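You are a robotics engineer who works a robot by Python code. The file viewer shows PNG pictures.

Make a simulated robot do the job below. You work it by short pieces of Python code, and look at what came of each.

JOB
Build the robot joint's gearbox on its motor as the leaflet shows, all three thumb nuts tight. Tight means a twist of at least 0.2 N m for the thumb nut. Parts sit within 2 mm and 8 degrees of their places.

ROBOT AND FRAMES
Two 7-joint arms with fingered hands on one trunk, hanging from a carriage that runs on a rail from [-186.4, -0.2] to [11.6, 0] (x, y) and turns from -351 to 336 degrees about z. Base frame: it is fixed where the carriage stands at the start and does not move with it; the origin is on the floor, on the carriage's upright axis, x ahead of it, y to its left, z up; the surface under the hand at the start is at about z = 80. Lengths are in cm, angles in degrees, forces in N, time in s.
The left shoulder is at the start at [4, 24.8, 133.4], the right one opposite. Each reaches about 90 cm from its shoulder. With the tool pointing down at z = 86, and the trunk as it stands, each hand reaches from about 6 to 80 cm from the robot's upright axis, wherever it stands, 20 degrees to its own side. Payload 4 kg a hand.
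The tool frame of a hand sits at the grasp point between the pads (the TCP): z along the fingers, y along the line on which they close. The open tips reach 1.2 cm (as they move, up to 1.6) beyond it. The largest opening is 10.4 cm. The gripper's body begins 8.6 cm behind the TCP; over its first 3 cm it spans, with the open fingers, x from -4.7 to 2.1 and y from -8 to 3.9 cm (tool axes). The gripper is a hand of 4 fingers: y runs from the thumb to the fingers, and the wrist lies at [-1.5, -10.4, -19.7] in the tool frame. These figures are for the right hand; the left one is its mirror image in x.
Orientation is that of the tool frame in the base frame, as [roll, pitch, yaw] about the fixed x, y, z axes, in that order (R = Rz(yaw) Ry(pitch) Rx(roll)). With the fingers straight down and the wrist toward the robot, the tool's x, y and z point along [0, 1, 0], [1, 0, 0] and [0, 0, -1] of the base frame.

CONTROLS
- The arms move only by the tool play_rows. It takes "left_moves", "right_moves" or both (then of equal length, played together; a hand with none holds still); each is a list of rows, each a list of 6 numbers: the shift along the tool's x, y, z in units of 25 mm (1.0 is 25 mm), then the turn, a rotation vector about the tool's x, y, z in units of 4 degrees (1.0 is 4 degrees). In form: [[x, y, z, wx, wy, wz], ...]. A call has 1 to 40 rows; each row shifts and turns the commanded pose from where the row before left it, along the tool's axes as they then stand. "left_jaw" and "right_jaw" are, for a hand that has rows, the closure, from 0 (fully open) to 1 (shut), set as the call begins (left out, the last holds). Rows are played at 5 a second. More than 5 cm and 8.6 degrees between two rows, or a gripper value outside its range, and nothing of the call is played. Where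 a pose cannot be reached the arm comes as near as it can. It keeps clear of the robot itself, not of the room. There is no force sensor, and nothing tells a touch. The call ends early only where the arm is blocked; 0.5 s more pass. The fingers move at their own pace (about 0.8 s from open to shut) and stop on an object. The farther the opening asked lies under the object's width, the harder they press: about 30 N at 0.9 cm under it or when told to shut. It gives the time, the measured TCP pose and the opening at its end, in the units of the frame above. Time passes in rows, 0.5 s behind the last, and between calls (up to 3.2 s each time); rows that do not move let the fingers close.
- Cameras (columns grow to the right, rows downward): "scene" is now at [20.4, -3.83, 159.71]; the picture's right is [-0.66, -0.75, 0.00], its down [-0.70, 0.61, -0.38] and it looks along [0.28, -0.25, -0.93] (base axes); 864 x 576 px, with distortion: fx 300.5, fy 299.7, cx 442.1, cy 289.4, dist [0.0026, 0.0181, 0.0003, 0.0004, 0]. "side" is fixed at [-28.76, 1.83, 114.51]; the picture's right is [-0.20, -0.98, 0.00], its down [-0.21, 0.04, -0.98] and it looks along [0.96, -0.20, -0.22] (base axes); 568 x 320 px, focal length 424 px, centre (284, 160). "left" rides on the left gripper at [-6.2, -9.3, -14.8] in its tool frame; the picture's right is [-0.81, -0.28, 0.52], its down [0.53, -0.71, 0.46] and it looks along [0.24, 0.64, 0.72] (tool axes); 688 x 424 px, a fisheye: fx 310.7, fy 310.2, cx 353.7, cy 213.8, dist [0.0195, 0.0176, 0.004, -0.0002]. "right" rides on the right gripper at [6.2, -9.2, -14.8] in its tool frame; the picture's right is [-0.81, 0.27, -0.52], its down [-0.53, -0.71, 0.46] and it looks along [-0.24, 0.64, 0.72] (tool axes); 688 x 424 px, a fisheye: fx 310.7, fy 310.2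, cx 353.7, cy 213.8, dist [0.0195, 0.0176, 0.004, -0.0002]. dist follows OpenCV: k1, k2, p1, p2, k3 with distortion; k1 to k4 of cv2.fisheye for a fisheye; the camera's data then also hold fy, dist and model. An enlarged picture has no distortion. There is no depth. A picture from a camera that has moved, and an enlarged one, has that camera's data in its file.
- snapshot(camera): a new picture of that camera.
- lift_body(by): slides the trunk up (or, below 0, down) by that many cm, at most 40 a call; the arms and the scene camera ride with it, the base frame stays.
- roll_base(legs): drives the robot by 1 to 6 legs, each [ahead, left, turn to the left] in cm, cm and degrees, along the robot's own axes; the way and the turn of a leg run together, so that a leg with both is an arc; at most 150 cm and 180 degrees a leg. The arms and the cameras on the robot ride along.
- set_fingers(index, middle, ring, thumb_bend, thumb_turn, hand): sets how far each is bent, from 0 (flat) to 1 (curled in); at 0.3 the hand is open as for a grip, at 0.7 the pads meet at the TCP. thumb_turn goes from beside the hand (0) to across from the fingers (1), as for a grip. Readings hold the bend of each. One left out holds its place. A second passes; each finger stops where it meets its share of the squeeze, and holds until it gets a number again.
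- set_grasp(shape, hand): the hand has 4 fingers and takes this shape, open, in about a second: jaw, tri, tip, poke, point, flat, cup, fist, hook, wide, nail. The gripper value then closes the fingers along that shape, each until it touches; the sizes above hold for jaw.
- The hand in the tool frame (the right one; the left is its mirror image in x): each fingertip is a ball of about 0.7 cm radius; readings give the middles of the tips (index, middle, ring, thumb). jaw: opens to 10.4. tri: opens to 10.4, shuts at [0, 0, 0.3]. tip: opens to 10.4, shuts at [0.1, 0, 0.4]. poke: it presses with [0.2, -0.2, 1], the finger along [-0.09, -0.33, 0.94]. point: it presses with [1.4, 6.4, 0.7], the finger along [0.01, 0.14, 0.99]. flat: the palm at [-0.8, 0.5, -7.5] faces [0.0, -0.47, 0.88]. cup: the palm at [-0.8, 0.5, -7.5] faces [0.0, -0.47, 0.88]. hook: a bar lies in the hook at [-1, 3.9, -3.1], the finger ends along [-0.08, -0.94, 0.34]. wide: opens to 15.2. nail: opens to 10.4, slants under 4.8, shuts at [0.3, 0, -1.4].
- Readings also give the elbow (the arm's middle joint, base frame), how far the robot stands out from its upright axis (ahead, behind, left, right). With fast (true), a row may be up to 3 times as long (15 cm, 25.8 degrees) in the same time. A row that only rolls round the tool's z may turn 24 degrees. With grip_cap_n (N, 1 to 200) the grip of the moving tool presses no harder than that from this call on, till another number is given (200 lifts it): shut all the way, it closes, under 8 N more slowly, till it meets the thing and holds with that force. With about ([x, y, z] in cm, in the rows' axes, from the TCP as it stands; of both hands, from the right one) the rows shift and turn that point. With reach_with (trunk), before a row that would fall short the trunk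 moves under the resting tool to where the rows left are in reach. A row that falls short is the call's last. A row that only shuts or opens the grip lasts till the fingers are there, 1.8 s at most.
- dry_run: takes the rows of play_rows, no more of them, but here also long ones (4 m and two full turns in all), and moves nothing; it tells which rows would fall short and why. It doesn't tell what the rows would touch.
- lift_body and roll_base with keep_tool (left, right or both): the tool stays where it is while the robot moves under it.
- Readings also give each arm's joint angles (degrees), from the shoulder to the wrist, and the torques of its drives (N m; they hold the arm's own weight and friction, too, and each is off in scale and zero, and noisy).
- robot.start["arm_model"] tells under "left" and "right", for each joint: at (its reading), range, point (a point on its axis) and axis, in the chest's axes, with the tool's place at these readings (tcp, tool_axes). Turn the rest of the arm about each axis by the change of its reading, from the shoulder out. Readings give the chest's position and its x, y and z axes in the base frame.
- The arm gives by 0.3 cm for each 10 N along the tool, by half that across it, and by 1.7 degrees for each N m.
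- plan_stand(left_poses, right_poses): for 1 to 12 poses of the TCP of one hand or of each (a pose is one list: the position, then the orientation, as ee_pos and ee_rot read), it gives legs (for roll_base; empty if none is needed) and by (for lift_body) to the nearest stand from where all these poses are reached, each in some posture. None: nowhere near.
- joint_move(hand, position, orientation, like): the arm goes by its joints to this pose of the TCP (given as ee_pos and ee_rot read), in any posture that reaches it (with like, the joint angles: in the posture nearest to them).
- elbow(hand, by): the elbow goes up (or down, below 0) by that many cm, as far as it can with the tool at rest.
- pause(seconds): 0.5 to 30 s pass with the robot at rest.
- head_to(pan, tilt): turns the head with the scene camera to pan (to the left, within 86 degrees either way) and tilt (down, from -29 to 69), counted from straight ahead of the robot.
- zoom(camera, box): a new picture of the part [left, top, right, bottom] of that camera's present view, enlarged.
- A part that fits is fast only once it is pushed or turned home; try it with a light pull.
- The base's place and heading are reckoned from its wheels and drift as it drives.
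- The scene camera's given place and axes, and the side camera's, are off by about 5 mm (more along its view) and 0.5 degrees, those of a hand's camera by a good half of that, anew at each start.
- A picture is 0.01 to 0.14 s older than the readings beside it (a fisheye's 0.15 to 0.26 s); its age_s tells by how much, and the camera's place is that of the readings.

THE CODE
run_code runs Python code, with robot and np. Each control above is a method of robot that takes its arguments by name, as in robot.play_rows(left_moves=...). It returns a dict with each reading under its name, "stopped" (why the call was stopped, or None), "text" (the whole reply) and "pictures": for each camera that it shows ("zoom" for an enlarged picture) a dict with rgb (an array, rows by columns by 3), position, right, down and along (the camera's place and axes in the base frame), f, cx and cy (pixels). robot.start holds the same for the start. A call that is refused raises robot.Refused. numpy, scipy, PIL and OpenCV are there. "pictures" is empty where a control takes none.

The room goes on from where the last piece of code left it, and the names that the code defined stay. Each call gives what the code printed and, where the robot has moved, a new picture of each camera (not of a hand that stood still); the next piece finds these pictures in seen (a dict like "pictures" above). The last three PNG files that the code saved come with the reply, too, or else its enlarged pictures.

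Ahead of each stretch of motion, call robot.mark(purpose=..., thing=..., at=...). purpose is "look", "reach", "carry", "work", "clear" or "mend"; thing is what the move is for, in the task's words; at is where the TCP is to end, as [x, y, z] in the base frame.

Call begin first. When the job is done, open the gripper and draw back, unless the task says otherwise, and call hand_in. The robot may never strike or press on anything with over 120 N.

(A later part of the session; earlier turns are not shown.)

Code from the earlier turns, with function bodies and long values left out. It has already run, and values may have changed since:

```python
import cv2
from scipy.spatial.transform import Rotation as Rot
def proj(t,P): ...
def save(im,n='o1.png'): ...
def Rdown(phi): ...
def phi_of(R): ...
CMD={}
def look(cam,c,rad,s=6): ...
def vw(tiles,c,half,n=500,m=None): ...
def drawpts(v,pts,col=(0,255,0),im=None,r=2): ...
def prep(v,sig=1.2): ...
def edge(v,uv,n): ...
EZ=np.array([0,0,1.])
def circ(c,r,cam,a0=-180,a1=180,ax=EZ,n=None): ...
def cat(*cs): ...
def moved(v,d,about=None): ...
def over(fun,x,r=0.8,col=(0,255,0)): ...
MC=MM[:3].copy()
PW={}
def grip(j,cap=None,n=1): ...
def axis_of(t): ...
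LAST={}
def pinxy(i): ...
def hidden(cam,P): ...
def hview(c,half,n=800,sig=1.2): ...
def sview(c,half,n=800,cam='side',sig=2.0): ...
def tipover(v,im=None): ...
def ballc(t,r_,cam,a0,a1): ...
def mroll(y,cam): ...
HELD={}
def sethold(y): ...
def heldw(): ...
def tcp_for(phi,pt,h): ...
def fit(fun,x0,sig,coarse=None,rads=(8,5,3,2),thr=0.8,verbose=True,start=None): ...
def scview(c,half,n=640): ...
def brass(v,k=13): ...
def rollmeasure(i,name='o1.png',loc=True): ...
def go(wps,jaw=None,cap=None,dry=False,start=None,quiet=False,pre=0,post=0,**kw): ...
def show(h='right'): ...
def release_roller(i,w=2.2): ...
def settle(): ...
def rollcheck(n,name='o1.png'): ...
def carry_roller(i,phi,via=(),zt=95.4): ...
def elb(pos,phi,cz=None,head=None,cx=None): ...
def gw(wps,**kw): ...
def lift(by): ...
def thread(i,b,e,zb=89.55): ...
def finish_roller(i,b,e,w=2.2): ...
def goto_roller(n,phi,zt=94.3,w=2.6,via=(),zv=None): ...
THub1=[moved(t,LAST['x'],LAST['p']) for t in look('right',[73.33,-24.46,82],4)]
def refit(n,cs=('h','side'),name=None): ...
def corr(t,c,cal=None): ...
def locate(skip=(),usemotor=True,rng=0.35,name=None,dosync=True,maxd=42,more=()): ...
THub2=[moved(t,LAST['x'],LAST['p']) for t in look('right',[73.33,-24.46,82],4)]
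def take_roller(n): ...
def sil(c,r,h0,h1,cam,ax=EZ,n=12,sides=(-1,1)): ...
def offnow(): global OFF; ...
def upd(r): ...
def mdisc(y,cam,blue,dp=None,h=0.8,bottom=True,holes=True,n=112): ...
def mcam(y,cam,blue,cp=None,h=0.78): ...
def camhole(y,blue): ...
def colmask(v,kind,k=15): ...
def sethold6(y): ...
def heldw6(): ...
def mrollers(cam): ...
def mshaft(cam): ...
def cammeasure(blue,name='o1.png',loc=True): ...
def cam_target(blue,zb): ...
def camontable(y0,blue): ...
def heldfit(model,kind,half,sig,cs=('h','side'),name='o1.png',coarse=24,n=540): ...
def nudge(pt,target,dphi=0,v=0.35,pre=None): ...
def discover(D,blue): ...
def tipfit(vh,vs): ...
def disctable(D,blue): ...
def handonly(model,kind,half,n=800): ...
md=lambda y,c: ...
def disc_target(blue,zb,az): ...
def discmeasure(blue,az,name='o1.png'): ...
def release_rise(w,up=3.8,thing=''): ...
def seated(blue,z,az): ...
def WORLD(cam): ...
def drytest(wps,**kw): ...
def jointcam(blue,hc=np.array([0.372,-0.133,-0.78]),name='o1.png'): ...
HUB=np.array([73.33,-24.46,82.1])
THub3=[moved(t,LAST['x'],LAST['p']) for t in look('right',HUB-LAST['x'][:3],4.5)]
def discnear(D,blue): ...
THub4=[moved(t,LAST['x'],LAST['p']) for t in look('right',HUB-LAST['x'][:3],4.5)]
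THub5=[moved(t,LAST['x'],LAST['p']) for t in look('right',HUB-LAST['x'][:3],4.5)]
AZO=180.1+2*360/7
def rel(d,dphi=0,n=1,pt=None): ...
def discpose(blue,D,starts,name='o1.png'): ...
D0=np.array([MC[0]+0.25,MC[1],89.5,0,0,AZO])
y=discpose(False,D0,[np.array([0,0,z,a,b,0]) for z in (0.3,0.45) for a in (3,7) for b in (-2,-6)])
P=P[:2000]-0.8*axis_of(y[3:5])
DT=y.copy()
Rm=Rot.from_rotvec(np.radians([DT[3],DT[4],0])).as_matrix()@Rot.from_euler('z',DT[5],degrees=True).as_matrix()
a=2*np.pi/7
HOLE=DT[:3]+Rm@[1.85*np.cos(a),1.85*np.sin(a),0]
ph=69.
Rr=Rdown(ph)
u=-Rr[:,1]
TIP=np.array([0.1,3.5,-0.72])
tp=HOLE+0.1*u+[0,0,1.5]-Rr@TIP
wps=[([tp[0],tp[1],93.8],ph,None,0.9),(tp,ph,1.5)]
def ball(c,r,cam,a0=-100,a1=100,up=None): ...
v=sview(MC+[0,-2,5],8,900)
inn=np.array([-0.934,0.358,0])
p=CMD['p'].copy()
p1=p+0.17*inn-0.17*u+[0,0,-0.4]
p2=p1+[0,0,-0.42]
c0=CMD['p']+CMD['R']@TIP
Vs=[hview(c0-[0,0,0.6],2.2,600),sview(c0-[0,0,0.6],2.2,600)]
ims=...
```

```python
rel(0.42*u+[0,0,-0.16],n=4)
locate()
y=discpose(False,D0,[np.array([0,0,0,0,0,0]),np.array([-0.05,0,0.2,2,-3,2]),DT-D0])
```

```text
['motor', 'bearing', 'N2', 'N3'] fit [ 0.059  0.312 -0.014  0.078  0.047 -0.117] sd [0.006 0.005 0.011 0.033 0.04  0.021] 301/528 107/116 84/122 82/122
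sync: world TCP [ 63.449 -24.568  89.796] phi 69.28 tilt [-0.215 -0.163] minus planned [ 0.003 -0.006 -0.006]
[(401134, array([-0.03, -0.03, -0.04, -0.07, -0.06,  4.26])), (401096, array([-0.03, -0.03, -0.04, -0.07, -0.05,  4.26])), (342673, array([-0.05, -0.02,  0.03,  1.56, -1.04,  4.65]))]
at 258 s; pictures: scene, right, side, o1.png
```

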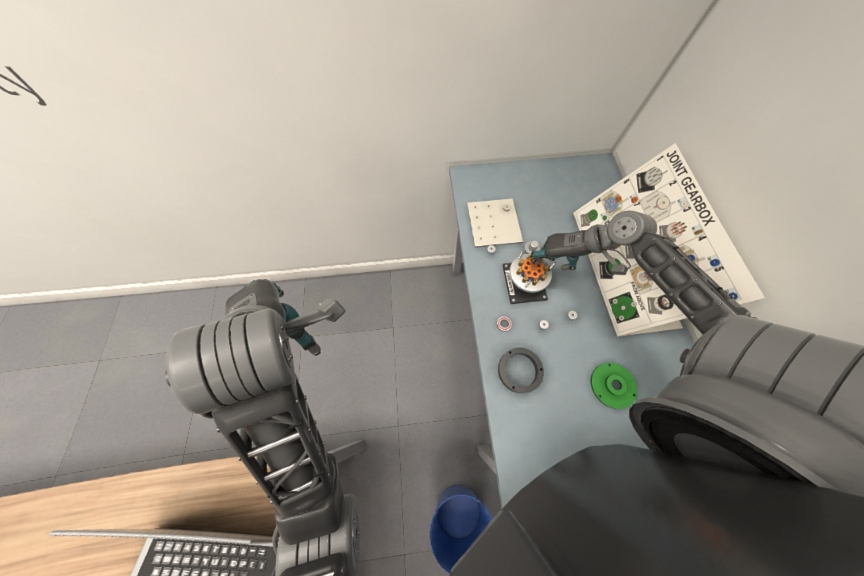

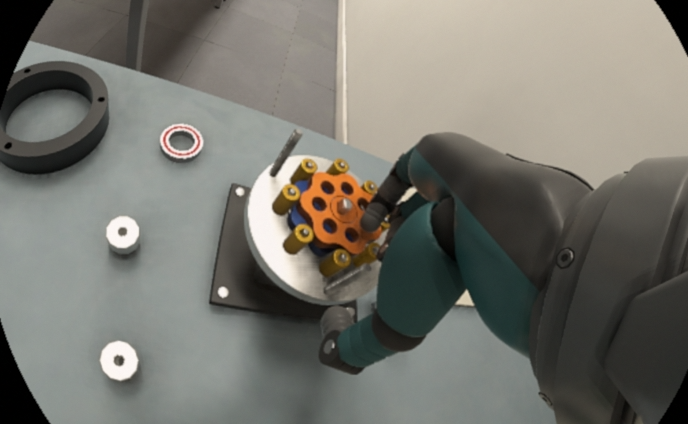

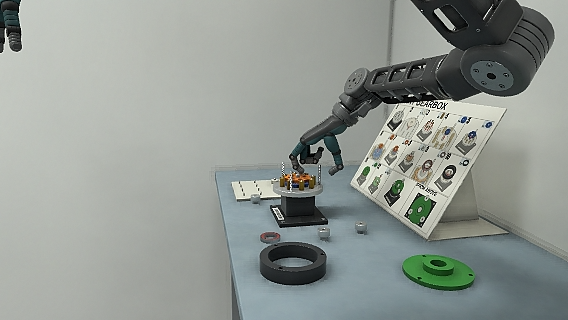

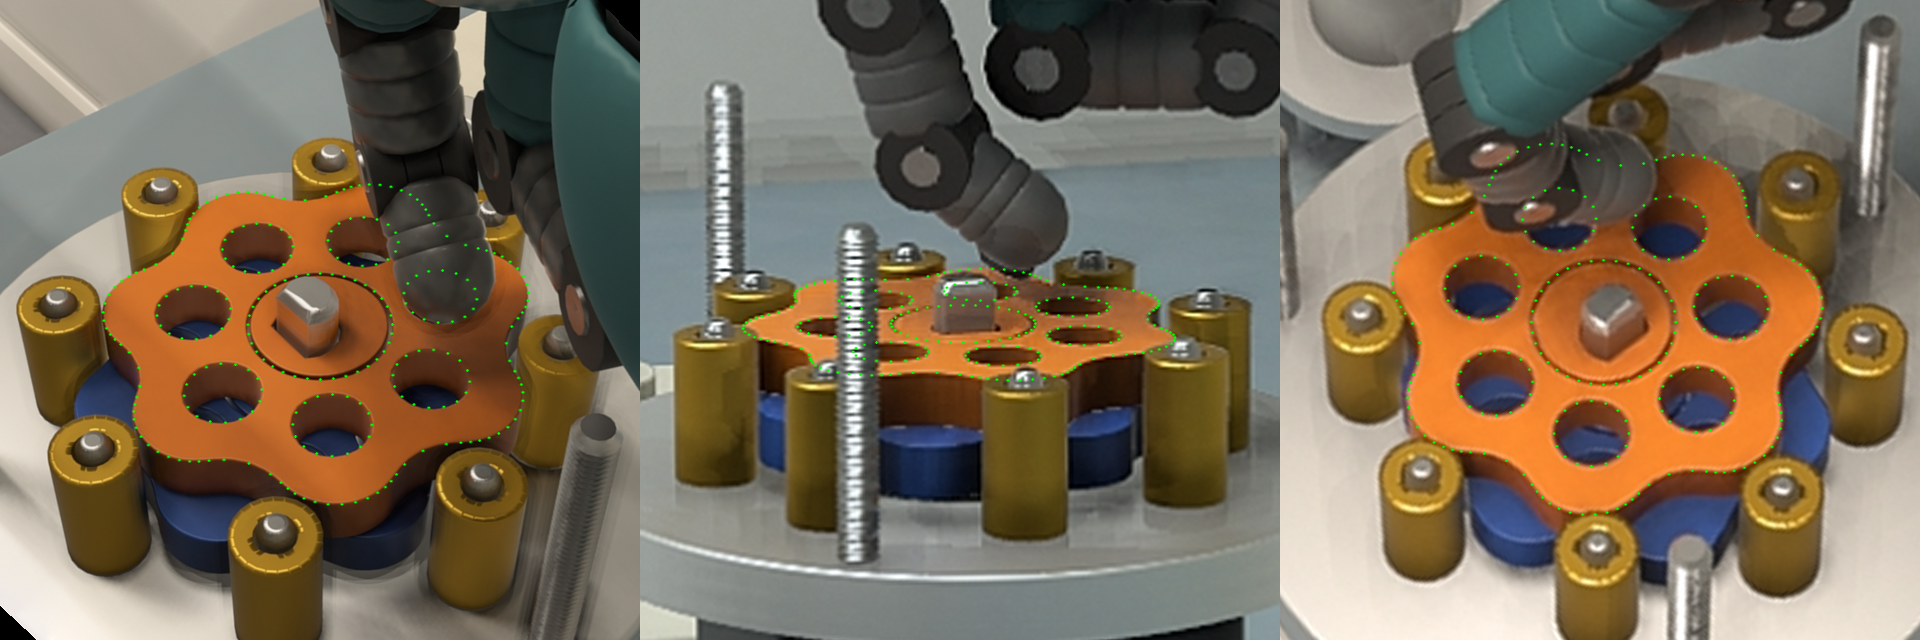

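```python
ODs=y.copy()
def mhub(y,cam,hp,pins=True,ax=None,npins=7):
    """y: flange top centre xyz, tilt2, pin azimuth. hp: rf, tf, rs, hs, ch, rp, Rp, Lp"""
    rf,tf,rs,hs,ch,rp,Rp,Lp=hp; ax=axis_of(y[3:5]); Rm=Rot.from_rotvec(np.radians([y[3],y[4],0])).as_matrix()@Rot.from_euler('z',y[5],degrees=True).as_matrix(); c=np.array(y[:3],float)
    cs=[circ(c,rf,cam,-125,125,ax,n=44),circ(c-tf*ax,rf,cam,-70,70,ax,n=24),circ(c,rs,cam,-75,75,ax,n=18),circ(c+hs*ax,rs-ch*0.55,cam,ax=ax,n=36),sil(c,rs,0.3,hs-0.35,cam,ax,n=8)]
    return cat(*cs)
def mpins(y,cam,hp,ks,l0=0.0):
    rf,tf,rs,hs,ch,rp,Rp,Lp=hp; ax=axis_of(y[3:5]); Rm=Rot.from_rotvec(np.radians([y[3],y[4],0])).as_matrix()@Rot.from_euler('z',y[5],degrees=True).as_matrix(); c=np.array(y[:3],float); cs=[]
    for k,l in ks:
        a=2*np.pi*k/7; q=c+Rm@[Rp*np.cos(a),Rp*np.sin(a),0]; cs.append(sil(q,rp,-tf-Lp+0.3,-tf-l,cam,ax,n=8))
    return cat(*cs)
VH=[prep(vw(T,HUB-[0,0,0.3],3.6,720)) for T in (THub1,THub2,THub3,THub4,THub5)]
HP=np.array([2.35,0.45,1.225,2.3,0.25,0.25,1.85,1.6])
f=lambda z:[(v,mhub([z[0]+(z[7+2*i-2] if 0 else 0),z[1],z[2],0,0,0],v['position'],np.r_[z[3:8],HP[5:]])) for i,v in enumerate(VH[:4])]
z=fit(f,np.r_[73.33,-24.46,82.1,HP[:5]],[.2,.2,.2,.1,.1,.1,.2,.1],coarse=18,rads=(10,8,6,4,3,2))
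HP[:5]=z[3:]; HUB6=np.r_[z[:3],0,0,0]
ims=over(f,z); save(np.vstack([np.hstack(ims[:2]),np.hstack(ims[2:4])]))
```

```text
fit [ 73.375 -24.468  81.962   2.351   0.503   1.248   2.377   0.276] sd [0.002 0.002 0.005 0.002 0.007 0.003] 132/138 130/138 134/138 99/138
at 258 s; pictures: o1.png
```

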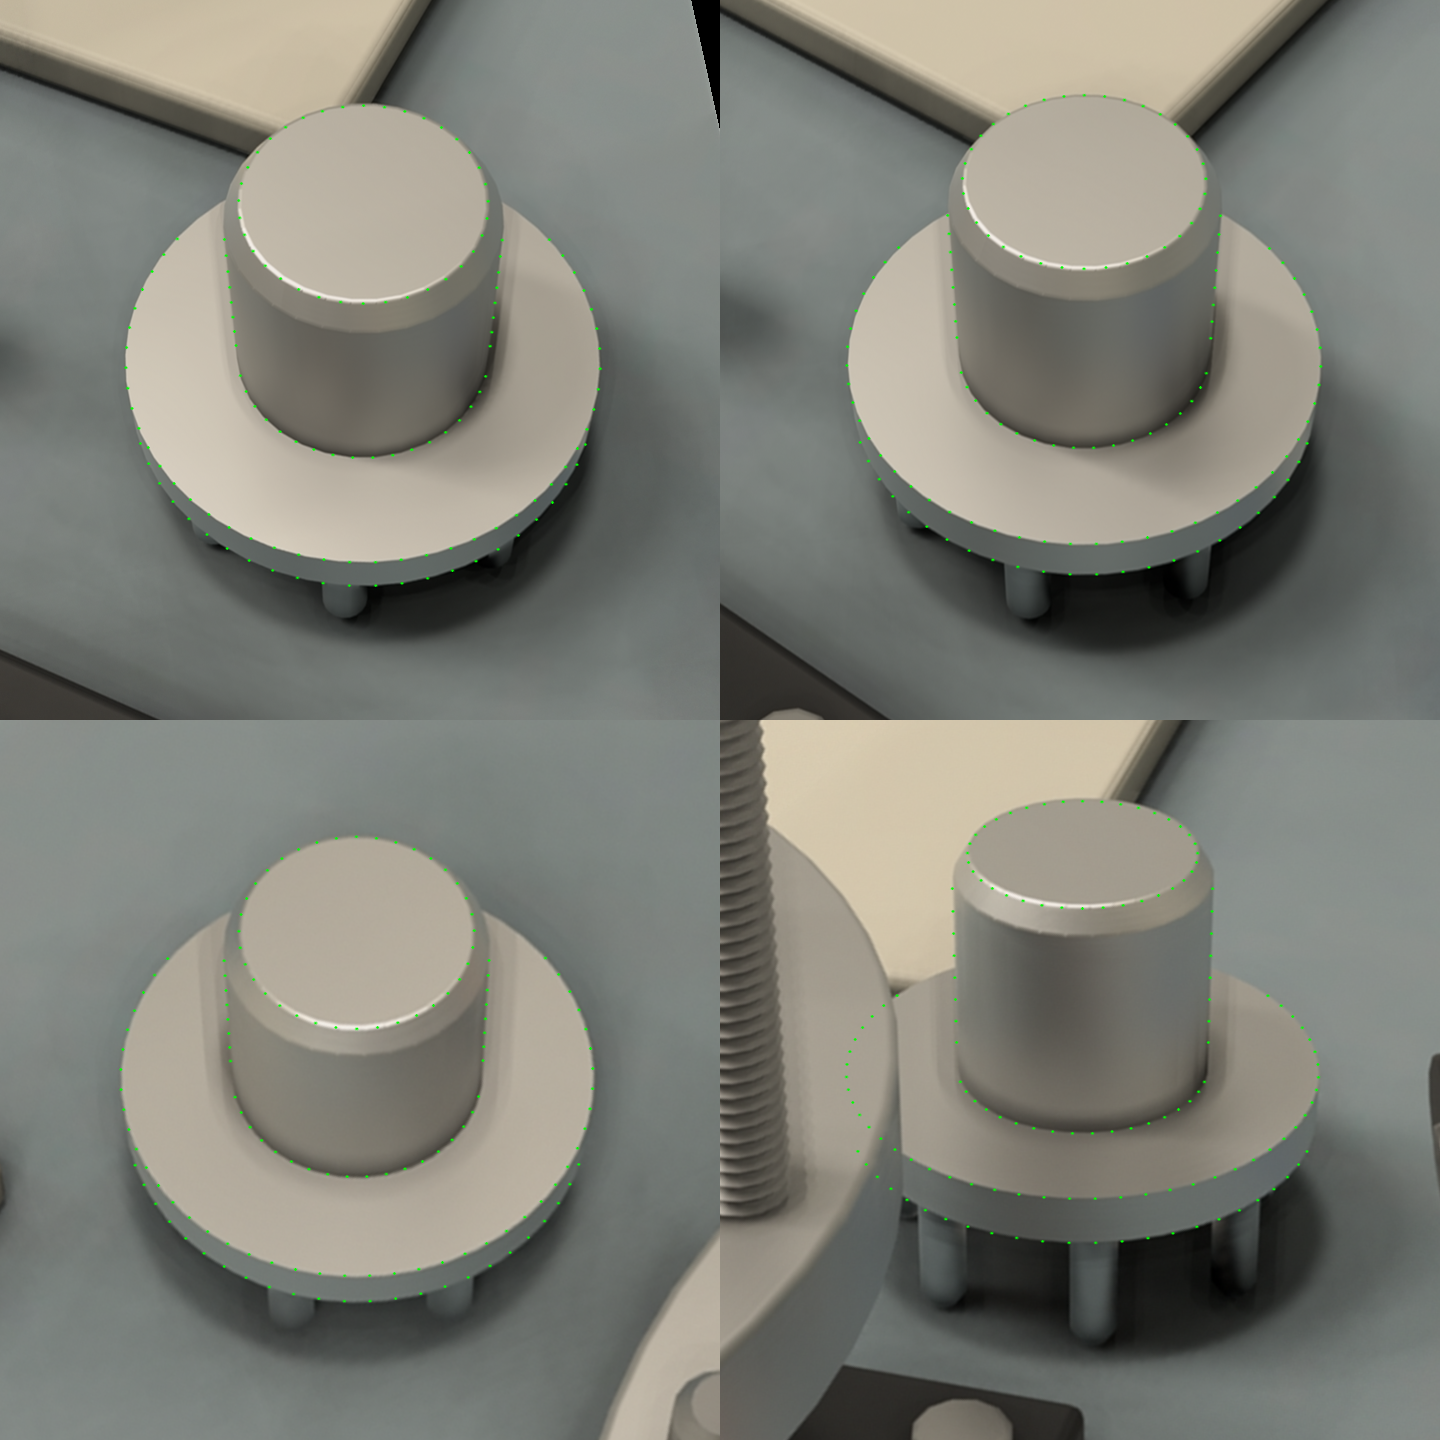

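```python
HP[7]=1.5
def mpins(y,cam,hp,y0=None,tip=True):
    rf,tf,rs,hs,ch,rp,Rp,Lp=hp
    def build(y,hp):
        rf,tf,rs,hs,ch,rp,Rp,Lp=hp
        ax=axis_of(y[3:5]); Rm=Rot.from_rotvec(np.radians([y[3],y[4],0])).as_matrix()@Rot.from_euler('z',y[5],degrees=True).as_matrix(); c=np.array(y[:3],float); cs=[]
        for k in range(7):
            a=2*np.pi*k/7; q=c+Rm@[Rp*np.cos(a),Rp*np.sin(a),0]; cs.append(sil(q,rp,-tf-Lp+rp,-tf-0.1,cam,ax,n=14))
            if tip:
                P,T=ball(q-(tf+Lp-rp)*ax,rp,cam,-70,70); cs.append((P[::4],T[::4]))
        return cat(*cs),ax,c
    (P,T),ax,c=build(y,hp); (P0,_),ax0,c0=build(y if y0 is None else y0,HP)
    cb=c0-HP[1]*ax0; d=cam-P0; s=((cb-P0)@ax0)/(d@ax0); Q=P0+s[:,None]*d; vis=np.linalg.norm(Q-cb,axis=1)>HP[0]+0.12
    return P[vis],T[vis]
def escore(f,y):
    s=0
    for v,(P,Tt) in f(y):
        if len(P)==0: continue
        uv=proj(v,P); t=proj(v,P+0.01*Tt)-uv; t/=np.linalg.norm(t,axis=1)[:,None]; s+=np.minimum(edge(v,uv,np.stack([-t[:,1],t[:,0]],1)),2).sum()
    return s
HP[5]=0.225
az=np.arange(175,227,1.); sc=[escore(lambda y:[(v,mpins(y,v['position'],HP)) for v in VH],np.r_[HUB6[:5],a]) for a in az]; a0=az[np.argmax(sc)]; print(a0)
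y0=np.r_[HUB6[:5],a0]
f=lambda z:[(v,mpins(np.r_[HUB6[:5],z[0]],v['position'],np.r_[HP[:5],z[1:4]],y0)) for v in VH]
z=fit(f,np.r_[a0,HP[5:]],[3,.05,.05,.05],rads=(6,5,4,3,2),thr=0.3); HP[5:]=z[1:]; HUB6[5]=z[0]
ims=over(f,z); save(np.vstack([np.hstack([i[360:] for i in ims[:2]]),np.hstack([i[360:] for i in ims[2:4]])]))
# blue disc now
DB=np.array([MC[0]-0.25,MC[1],88.68,0,0,1.3])
Vs=[colmask(v,'blue',9) for v in (hview(DB[:3],4.6,800),sview(DB[:3],4.6,800),scview(DB[:3],4.6,800))]
def mblue(y,cam):
    P,T=mdisc(y,cam,True,holes=False,n=224); P0,_=mdisc(DB,cam,True,holes=False,n=224)
    d=cam-P0; keep=np.ones(len(P),bool); O=mdisc(ODs,cam,False,bottom=False,holes=False)[0][:112,:2].astype(np.float32)
    for zz in (88.8,89.1,89.46):
        Q=P0+((zz-P0[:,2])/d[:,2])[:,None]*d; keep&=np.array([cv2.pointPolygonTest(O,(float(q[0]),float(q[1])),True)<-0.06 for q in Q])
    for i in range(8):
        for zz in (88.8,89.2,89.6):
            Q=P0+((zz-P0[:,2])/d[:,2])[:,None]*d; keep&=np.linalg.norm(Q[:,:2]-np.array(pinxy(i))[:2],axis=1)>0.68
    return keep
KB=[mblue(DB,v['position']) for v in Vs]
f=lambda z:[(v,tuple(a[k] for a in mdisc([z[0],z[1],88.68,0,0,z[2]],v['position'],True,holes=False,n=224))) for v,k in zip(Vs,KB)]
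z=fit(f,[DB[0],DB[1],1.3],[.1,.1,3],rads=(8,6,5,4,3,2)); DBs=np.array([z[0],z[1],88.68,0,0,z[2]]); print(DBs-DB,ODs-D0)
save(np.hstack([cv2.resize(i,(600,600),interpolation=cv2.INTER_AREA) for i in over(f,z,1.2)]),'o2.png')
```

```text
199.0
fit [198.726   0.232   1.851   1.512] sd [0.091 0.003 0.004 0.007] 13/13 25/29 9/22 61/80 65/93
fit [ 62.693 -20.076   1.163] sd [0.005 0.005 0.175] 39/71 24/110 42/94
[-0.009  0.06   0.     0.     0.    -0.137] [-0.031 -0.032 -0.04  -0.065 -0.058  4.264]
at 258 s; pictures: o1.png, o2.png
```

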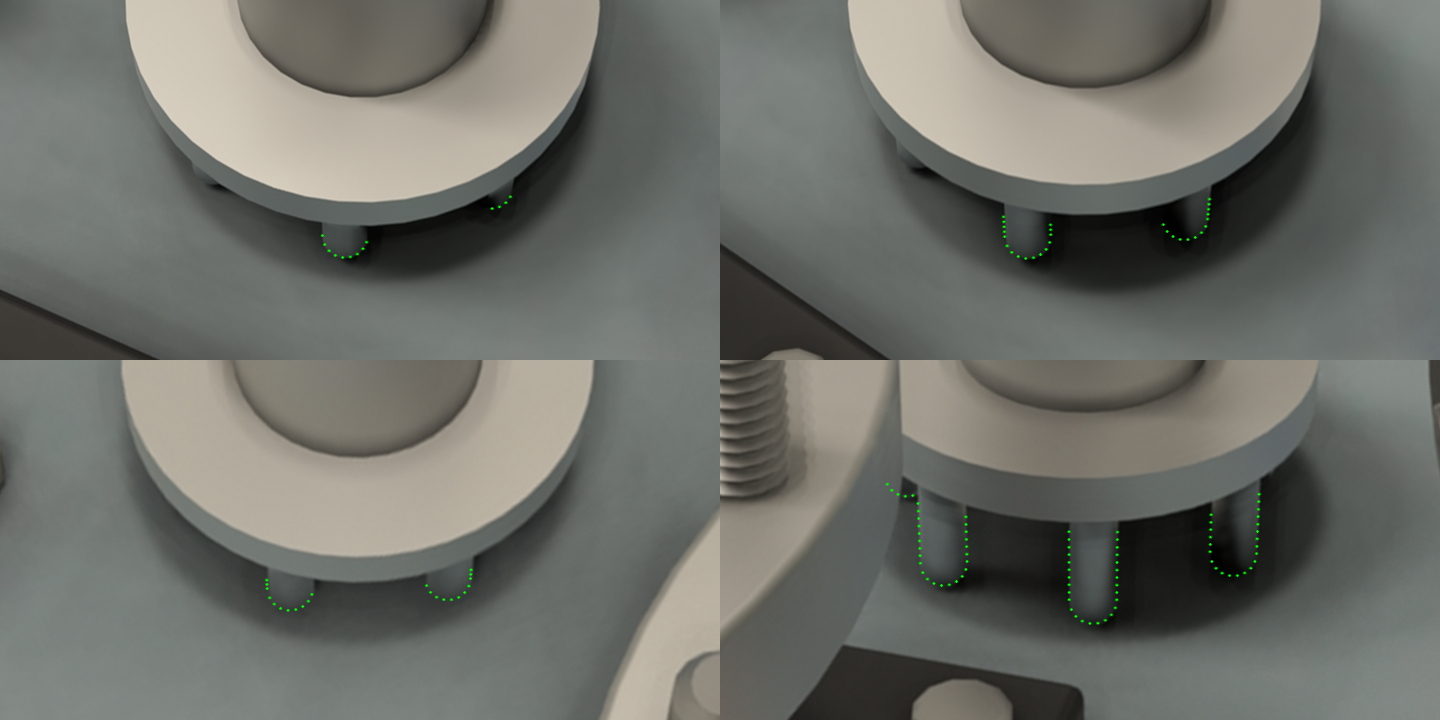

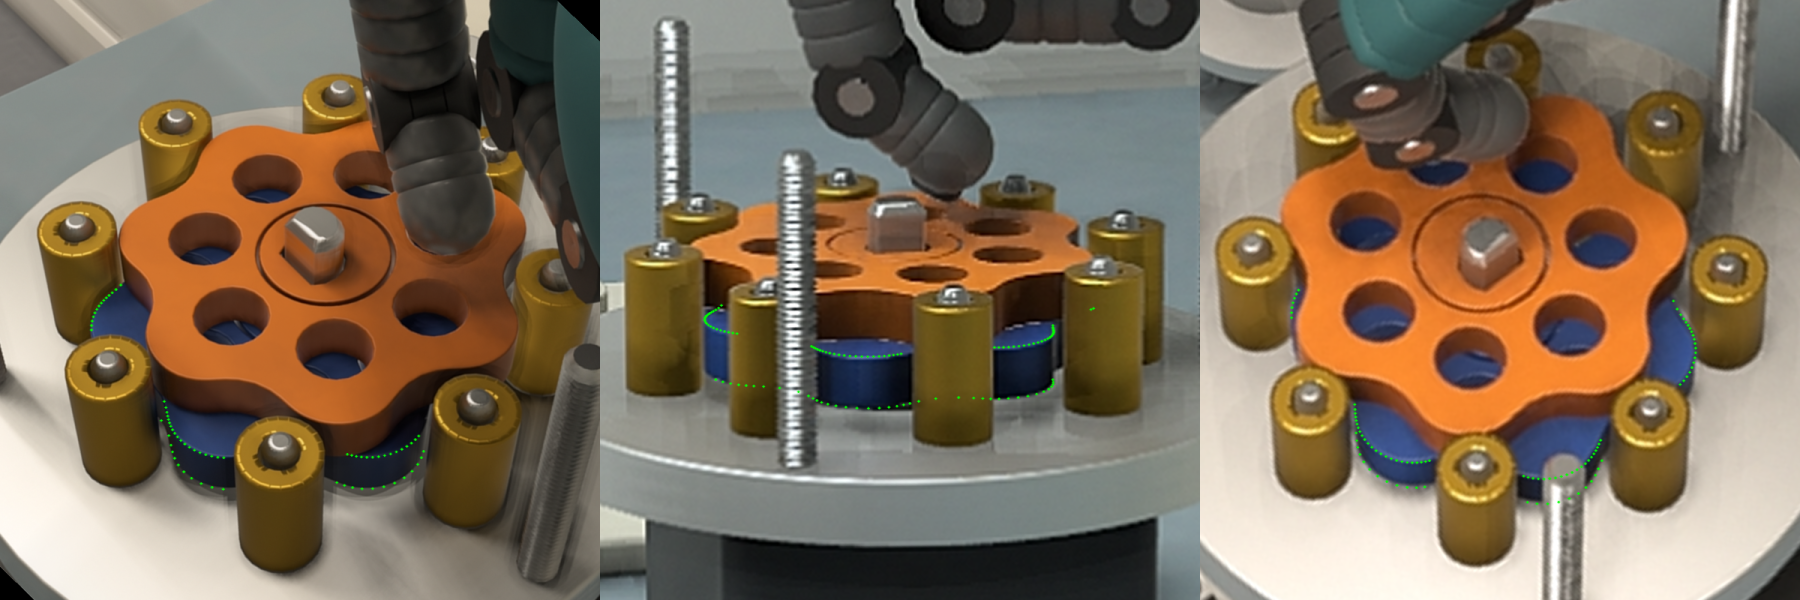

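```python
PW['hub']=None; del PW['hub']
GT=np.array([0.11,0.08,0.0])
ph=78.; Rr=Rdown(ph); tpH=np.r_[HUB6[:2],83.66]-Rr@GT; p=CMD['p'].copy()
robot.mark(purpose='reach',thing='output hub',at=list(map(float,tpH)))
wps=[(p+[0,0,3.0],70,None,1.5),([tpH[0],tpH[1],92.0],ph,None,3),([tpH[0],tpH[1],86.8],ph,None)]
gw(wps)
upd(robot.set_grasp(shape='tri',hand='right')); show()
hubm=lambda cam:mhub(HUB6,cam,HP)
locate(more=[(HUB6[:3]+[0,0,0.8],3.3,hubm)],name='o1.png')
```

```text
7 rows 1.9s; target [ 73.466 -24.569  86.8  ] read+OFF err [-0.03   0.081  0.069]
 t 259.8 [73.29, -24.72, 86.93] [179.7, -0.2, 167.8] w 5.57 tips [[0.09, 3.42, -0.82], [-0.8, -0.41, -4.75], [-0.01, -3.61, -0.95]] q [-17.7, 44.2, 20.4, 77.4, 85.3, -66.9, -78.2] elb [38.9, -39.33, 115.67]
 t 260.7 [73.29, -24.71, 86.95] [179.7, -0.2, 167.8] w 10.02 tips [[0.86, 5.87, 0.32], [-0.88, 5.64, 0.48], [0.07, -5.83, 0.16]] q [-17.8, 44.2, 20.4, 77.5, 85.3, -66.8, -78.2] elb [38.9, -39.33, 115.67]
['motor', 'bearing', 'N1', 'more'] fit [ 0.119  0.385 -0.095  0.116 -0.202  0.01 ] sd [0.003 0.004 0.006 0.024 0.019 0.017] 325/528 109/116 98/122 128/138
sync: world TCP [ 73.409 -24.325  86.855] phi 77.81 tilt [ 0.452 -0.07 ] minus planned [-0.057  0.243  0.055]
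at 261 s; pictures: scene, right, side, o1.png
```

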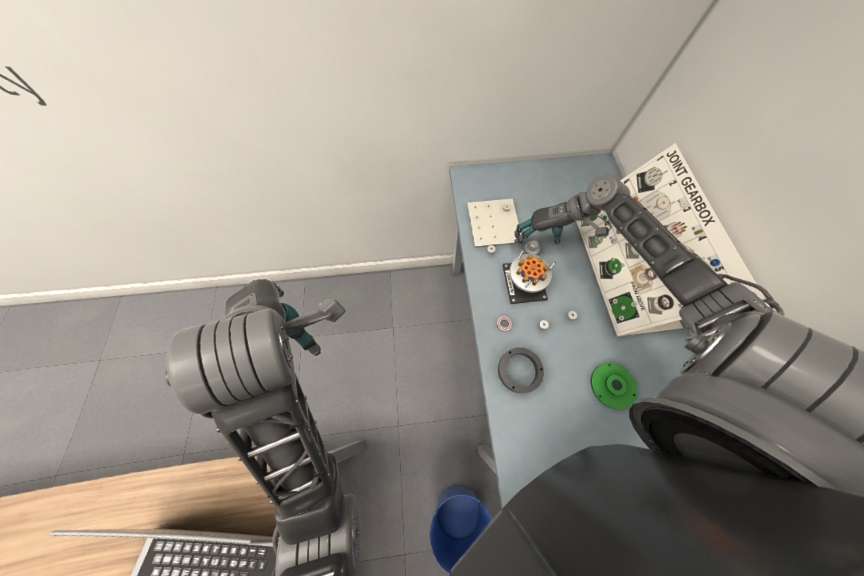

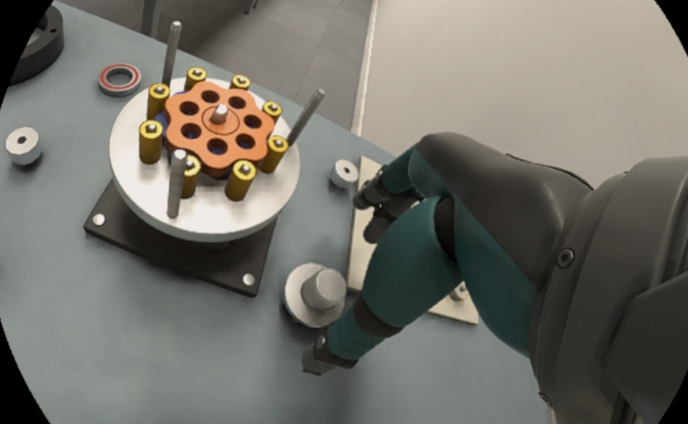

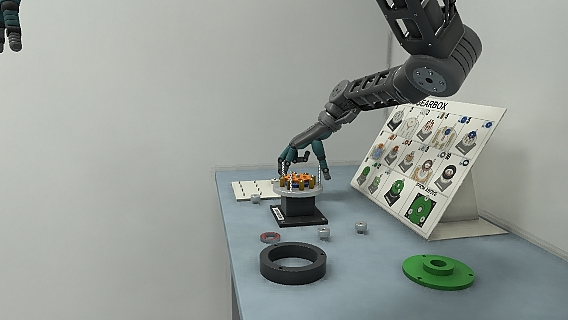

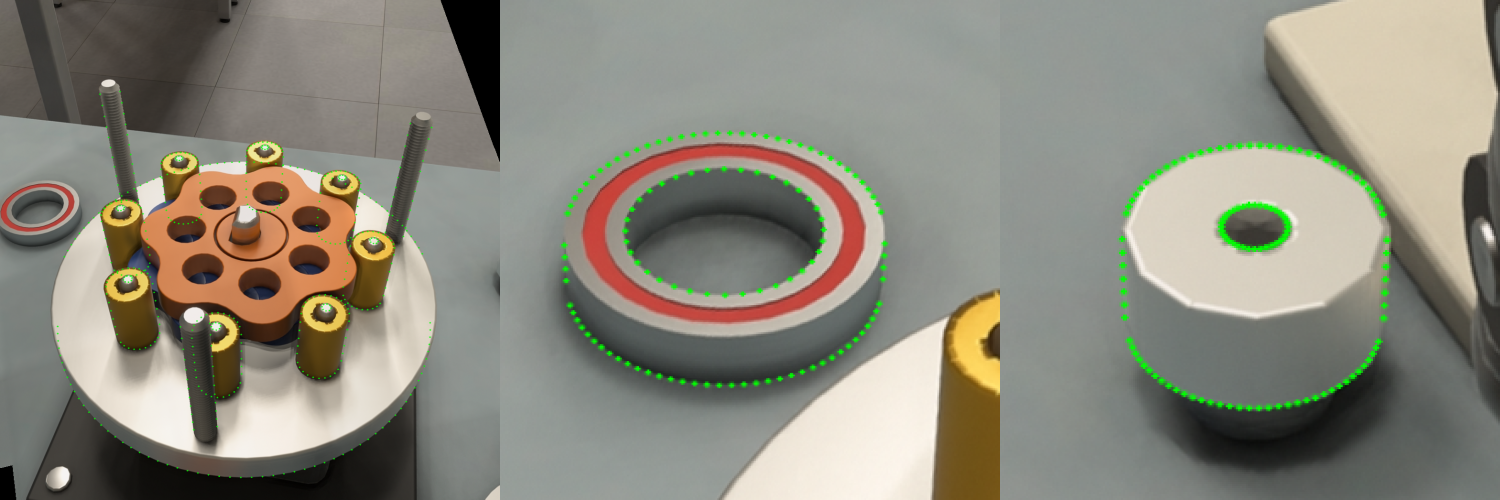

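```python
TN1=[moved(t,LAST['x'],LAST['p']) for t in look('right',PW['N1'][:3]-LAST['x'][:3]-[0,0,1],2.5)]
tpH=np.r_[HUB6[:2],83.8]-Rr@GT
gw([(tpH+[0,0,1.5],ph,1.0,0.6),(tpH,ph,0.7)],jaw=1-3.8/10.4,cap=12); settle()
locate(more=[(HUB6[:3]+[0,0,0.8],3.3,hubm)])
print('hub in tool',CMD['R'].T@(HUB6[:3]-CMD['p']))
v=hview(HUB6[:3]+[0,0,1],4,700); s=scview(HUB6[:3]+[0,0,1],4,700); save(np.hstack([drawpts(w,hubm(w['position'])[0],r=0.7) for w in (v,s)]))
```

```text
4 rows 1.4s; target [ 73.466 -24.569  83.8  ] read+OFF err [ 0.06  -0.238 -0.07 ]
 t 262.1 [73.38, -25.04, 83.79] [-179.6, -0.1, 168.3] w 3.99 tips [[0.92, 2.56, 0.41], [-0.9, 2.58, 0.28], [-0.02, -2.45, 0.17]] q [-14.2, 42.8, 17.4, 71.3, 84.7, -65.8, -82.8] elb [39.4, -38.74, 114.97]
['motor', 'bearing', 'N1', 'more'] fit [ 0.107  0.329 -0.062  0.237 -0.168 -0.002] sd [0.003 0.005 0.006 0.023 0.018 0.018] 302/528 91/116 107/122 96/138
sync: world TCP [ 73.457 -24.711  83.718] phi 78.30 tilt [-0.036 -0.009] minus planned [-0.009 -0.142 -0.082]
hub in tool [0.13  0.223 1.756]
at 263 s; pictures: scene, right, side, o1.png
```

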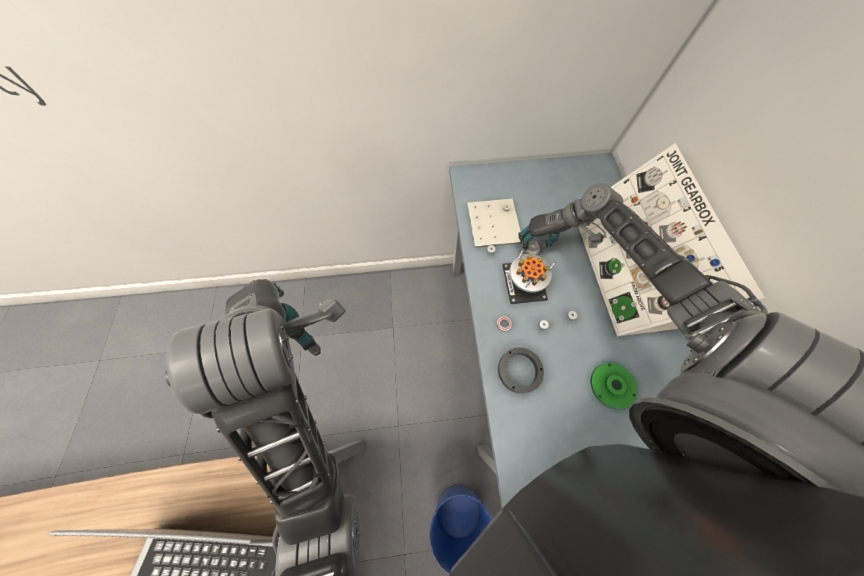

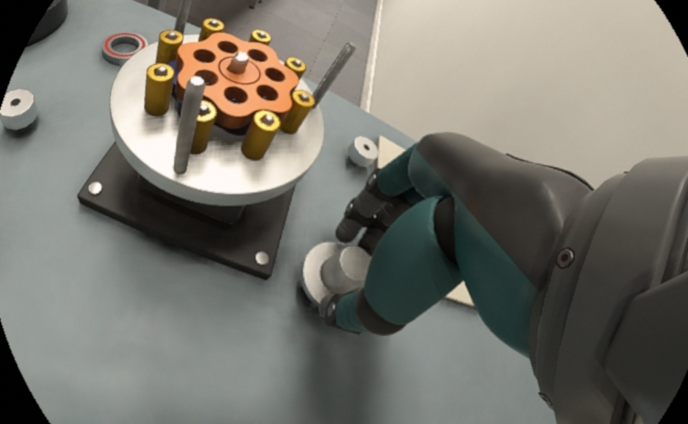

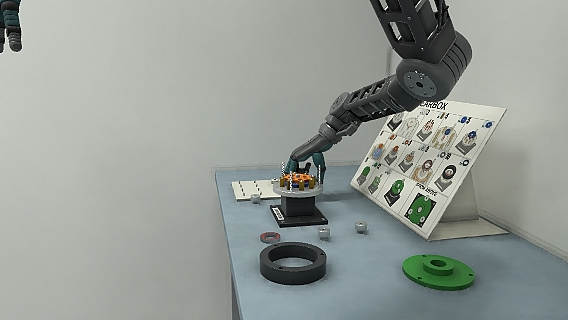

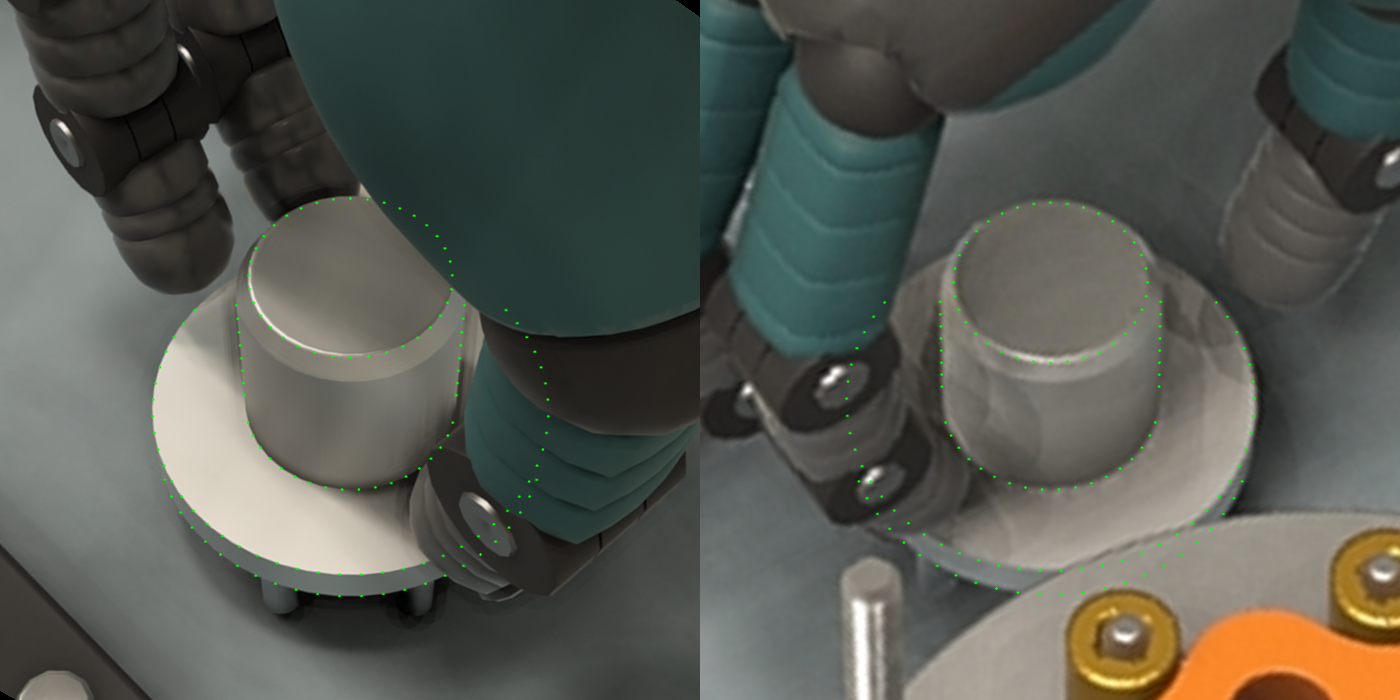

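```python
grip(1,12); sethold6(HUB6)
up=CMD['p']+[0,0,1.8]
robot.mark(purpose='carry',thing='output hub',at=list(map(float,up)))
gw([(up,None,0.9)]); settle(); locate()
def hubfit(cs=('h','scene'),name='o1.png',sig=[.15,.15,.15,2,2,3],coarse=15,pins=True):
    y0=heldw6(); c=y0[:3]+[0,0,0.2]; Vs=[hview(c,3.4,680) if k=='h' else (sview(c,3.4,680) if k=='side' else scview(c,3.4,680)) for k in cs]
    f=lambda y:[(v,mhub(y,v['position'],HP)) for v in Vs]
    y=fit(f,y0,sig,coarse=coarse,rads=(6,6,5,4,3,2),verbose=False); y1=y.copy()
    if pins:
        f=lambda y:[(v,cat(mhub(y,v['position'],HP),mpins(y,v['position'],HP,y1))) for v in Vs]
        y=fit(f,y0,sig,rads=(6,5,4,3,2),thr=0.4,start=y1)
    sethold6(y); LAST['Vs']=Vs; LAST['ims']=over(f,y)
    if name: save(np.hstack(LAST['ims']),name)
    return y
y=hubfit()
```

```text
t 264.1 [73.34, -25.05, 83.77] [-179.7, -0.1, 168.3] w 1.55 tips [[0.89, 1.24, 0.38], [-0.83, 1.57, 0.46], [0.07, -1.7, 0.26]] q [-14.3, 42.8, 17.5, 71.3, 84.7, -65.7, -82.9] elb [39.18, -38.45, 114.82]
in tool [0.13  0.223 1.756] [-0.    -0.001 -1.   ] az 120.4
3 rows 1.1s; target [ 73.457 -24.711  85.518] read+OFF err [ 0.079 -0.015  0.072]
 t 265.2 [73.39, -24.96, 85.65] [-179.7, -0.1, 168.3] w 1.55 tips [[0.89, 1.24, 0.38], [-0.83, 1.57, 0.46], [0.07, -1.7, 0.26]] q [-16.2, 43.8, 19.1, 74.7, 84.9, -66.7, -80.4] elb [39.07, -39.03, 115.32]
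['motor', 'bearing', 'N1'] fit [ 0.102  0.267 -0.106  0.231 -0.138  0.026] sd [0.003 0.007 0.008 0.025 0.02  0.021] 326/528 101/116 104/122
sync: world TCP [ 73.482 -24.703  85.514] phi 78.33 tilt [-0.043  0.02 ] minus planned [ 0.025  0.008 -0.004]
fit [ 73.363 -24.805  83.84   -1.475  -0.091 196.947] sd [0.004 0.004 0.007 0.163 0.12  0.251] 113/160 108/172
in tool [ 0.096 -0.123  1.674] [ 0.007  0.024 -1.   ] az 118.6
at 266 s; pictures: scene, right, side, o1.png
```

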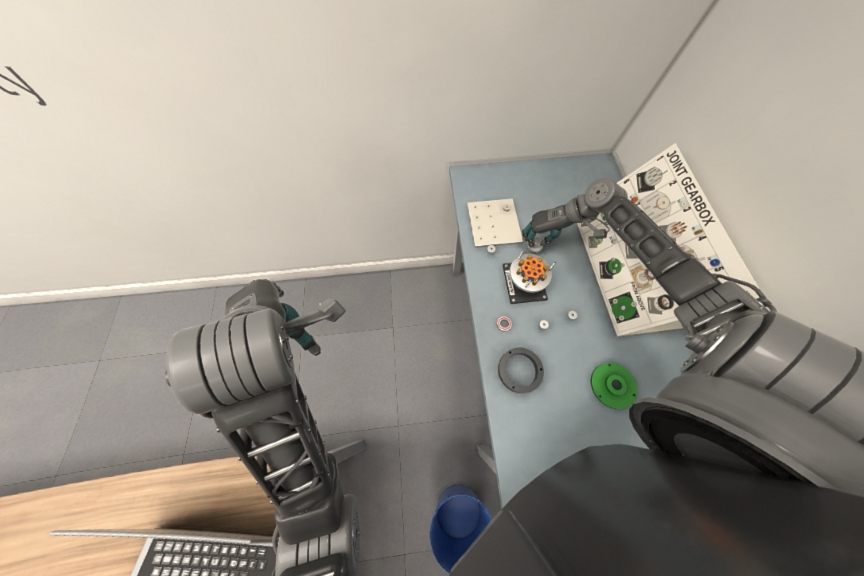

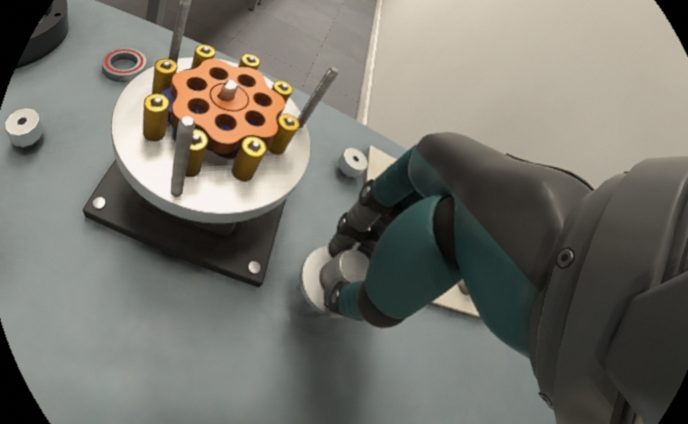

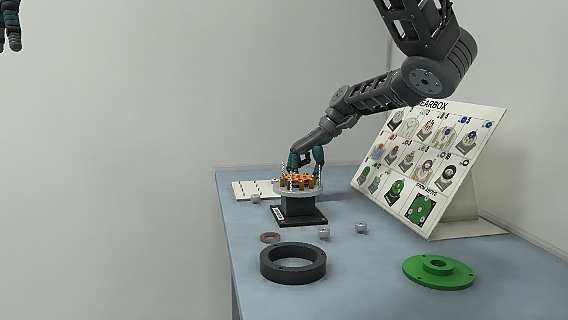

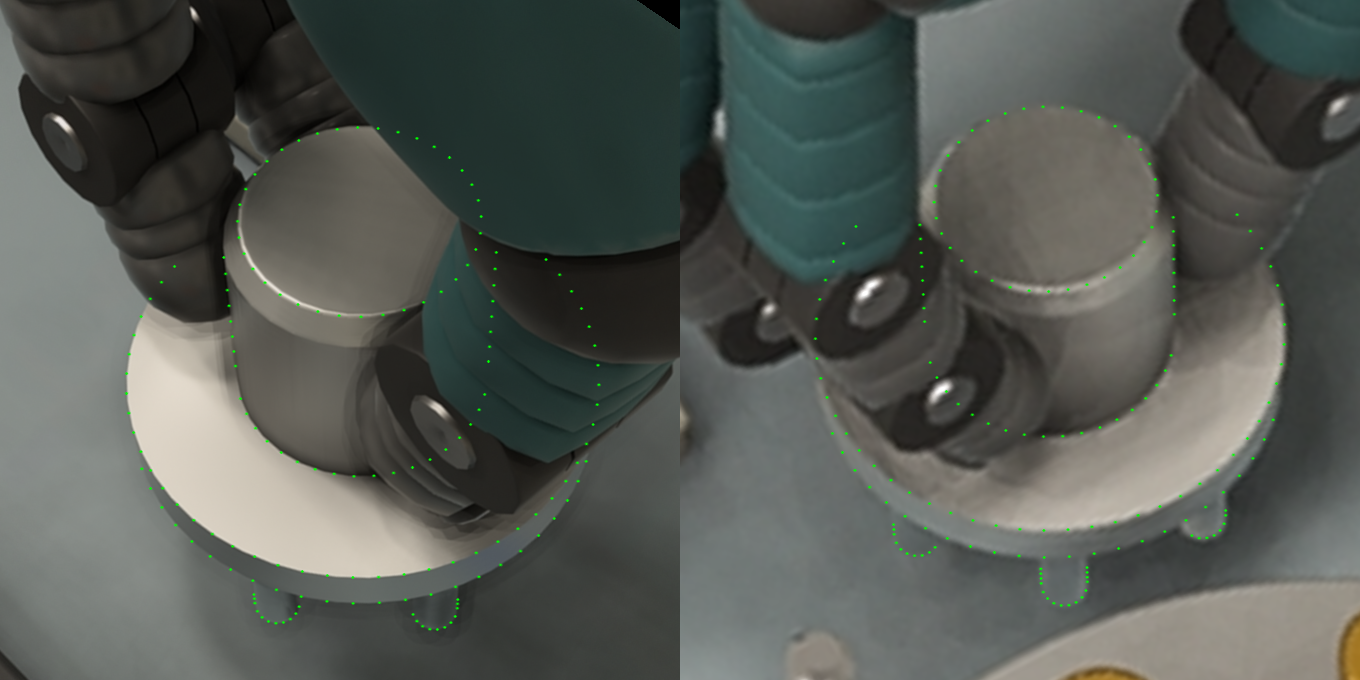

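```python
def pose_for(ctop,az):
    """tool pose that brings the held part's reference point to ctop, its axis upright, its azimuth to az"""
    ph=az-HELD['az']; R0=Rdown(ph); a=R0@HELD['ax']; w=np.cross(a,EZ); R=Rot.from_rotvec(w/max(np.linalg.norm(w),1e-9)*np.arcsin(min(1,np.linalg.norm(w)))).as_matrix()@R0
    return np.array(ctop)-R@HELD['c'],R
HT=np.r_[MC[0]-0.02,MC[1]+0.014]; AZH=182.8
tp,Rt=pose_for(np.r_[HT,91.95],AZH); print(tp,phi_of(Rt))
p=CMD['p'].copy()
robot.mark(purpose='carry',thing='output hub',at=list(map(float,tp-[0,0,1.9])))
wps=[([p[0],p[1],95.2],Rdown(72),None,2.0),([tp[0],tp[1],95.2],Rt,None,1.0),(tp,Rt,1.2)]
gw(wps); settle(); locate()
def hubmeasure(**k):
    y=hubfit(cs=('h','side','scene'),name=None,**k); b=y[:3]-2.0*axis_of(y[3:5]); ims=LAST['ims']
    for v,im in zip(LAST['Vs'],ims): drawpts(v,mdisc(ODs,v['position'],False,bottom=False)[0],(255,0,0),im,0.7)
    save(np.hstack([cv2.resize(i,(620,620),interpolation=cv2.INTER_AREA) for i in ims])); print('pin tips centre',b,'offset',b[:2]-HT,'angle error %.2f'%(y[5]-AZH),'tilt',y[3:5]); return y,b
y,b=hubmeasure()
```

```text
[ 63.064 -20.095  93.625] 64.1747603863673
9 rows 2.1s; target [ 63.064 -20.095  93.625] read+OFF err [ 0.078 -0.233 -0.136]
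 t 267.8 [63.01, -20.52, 93.55] [178.7, -0.3, 154.3] w 1.55 tips [[0.85, 1.2, 0.45], [-0.83, 1.57, 0.46], [0.07, -1.7, 0.26]] q [-42.2, 32.7, 34.0, 114.4, 73.6, -60.0, -49.5] elb [27.04, -42.57, 116.78]
['motor', 'bearing', 'N2'] fit [ 0.088  0.367  0.038 -0.124 -0.033 -0.118] sd [0.008 0.006 0.014 0.05  0.047 0.033] 296/528 105/116 78/122
sync: world TCP [ 63.118 -20.153  93.598] phi 64.17 tilt [ 1.4   -0.326] minus planned [ 0.053 -0.058 -0.027]
fit [ 63.006 -20.182  91.884  -0.196  -0.172 182.539] sd [0.003 0.003 0.004 0.098 0.104 0.156] 114/157 130/314 62/166
in tool [ 0.079 -0.116  1.712] [ 0.01   0.026 -1.   ] az 118.4
pin tips centre [ 63.012 -20.188  89.884] offset [ 0.08  -0.066] angle error -0.26 tilt [-0.196 -0.172]
at 268 s; pictures: scene, right, side, o1.png
```

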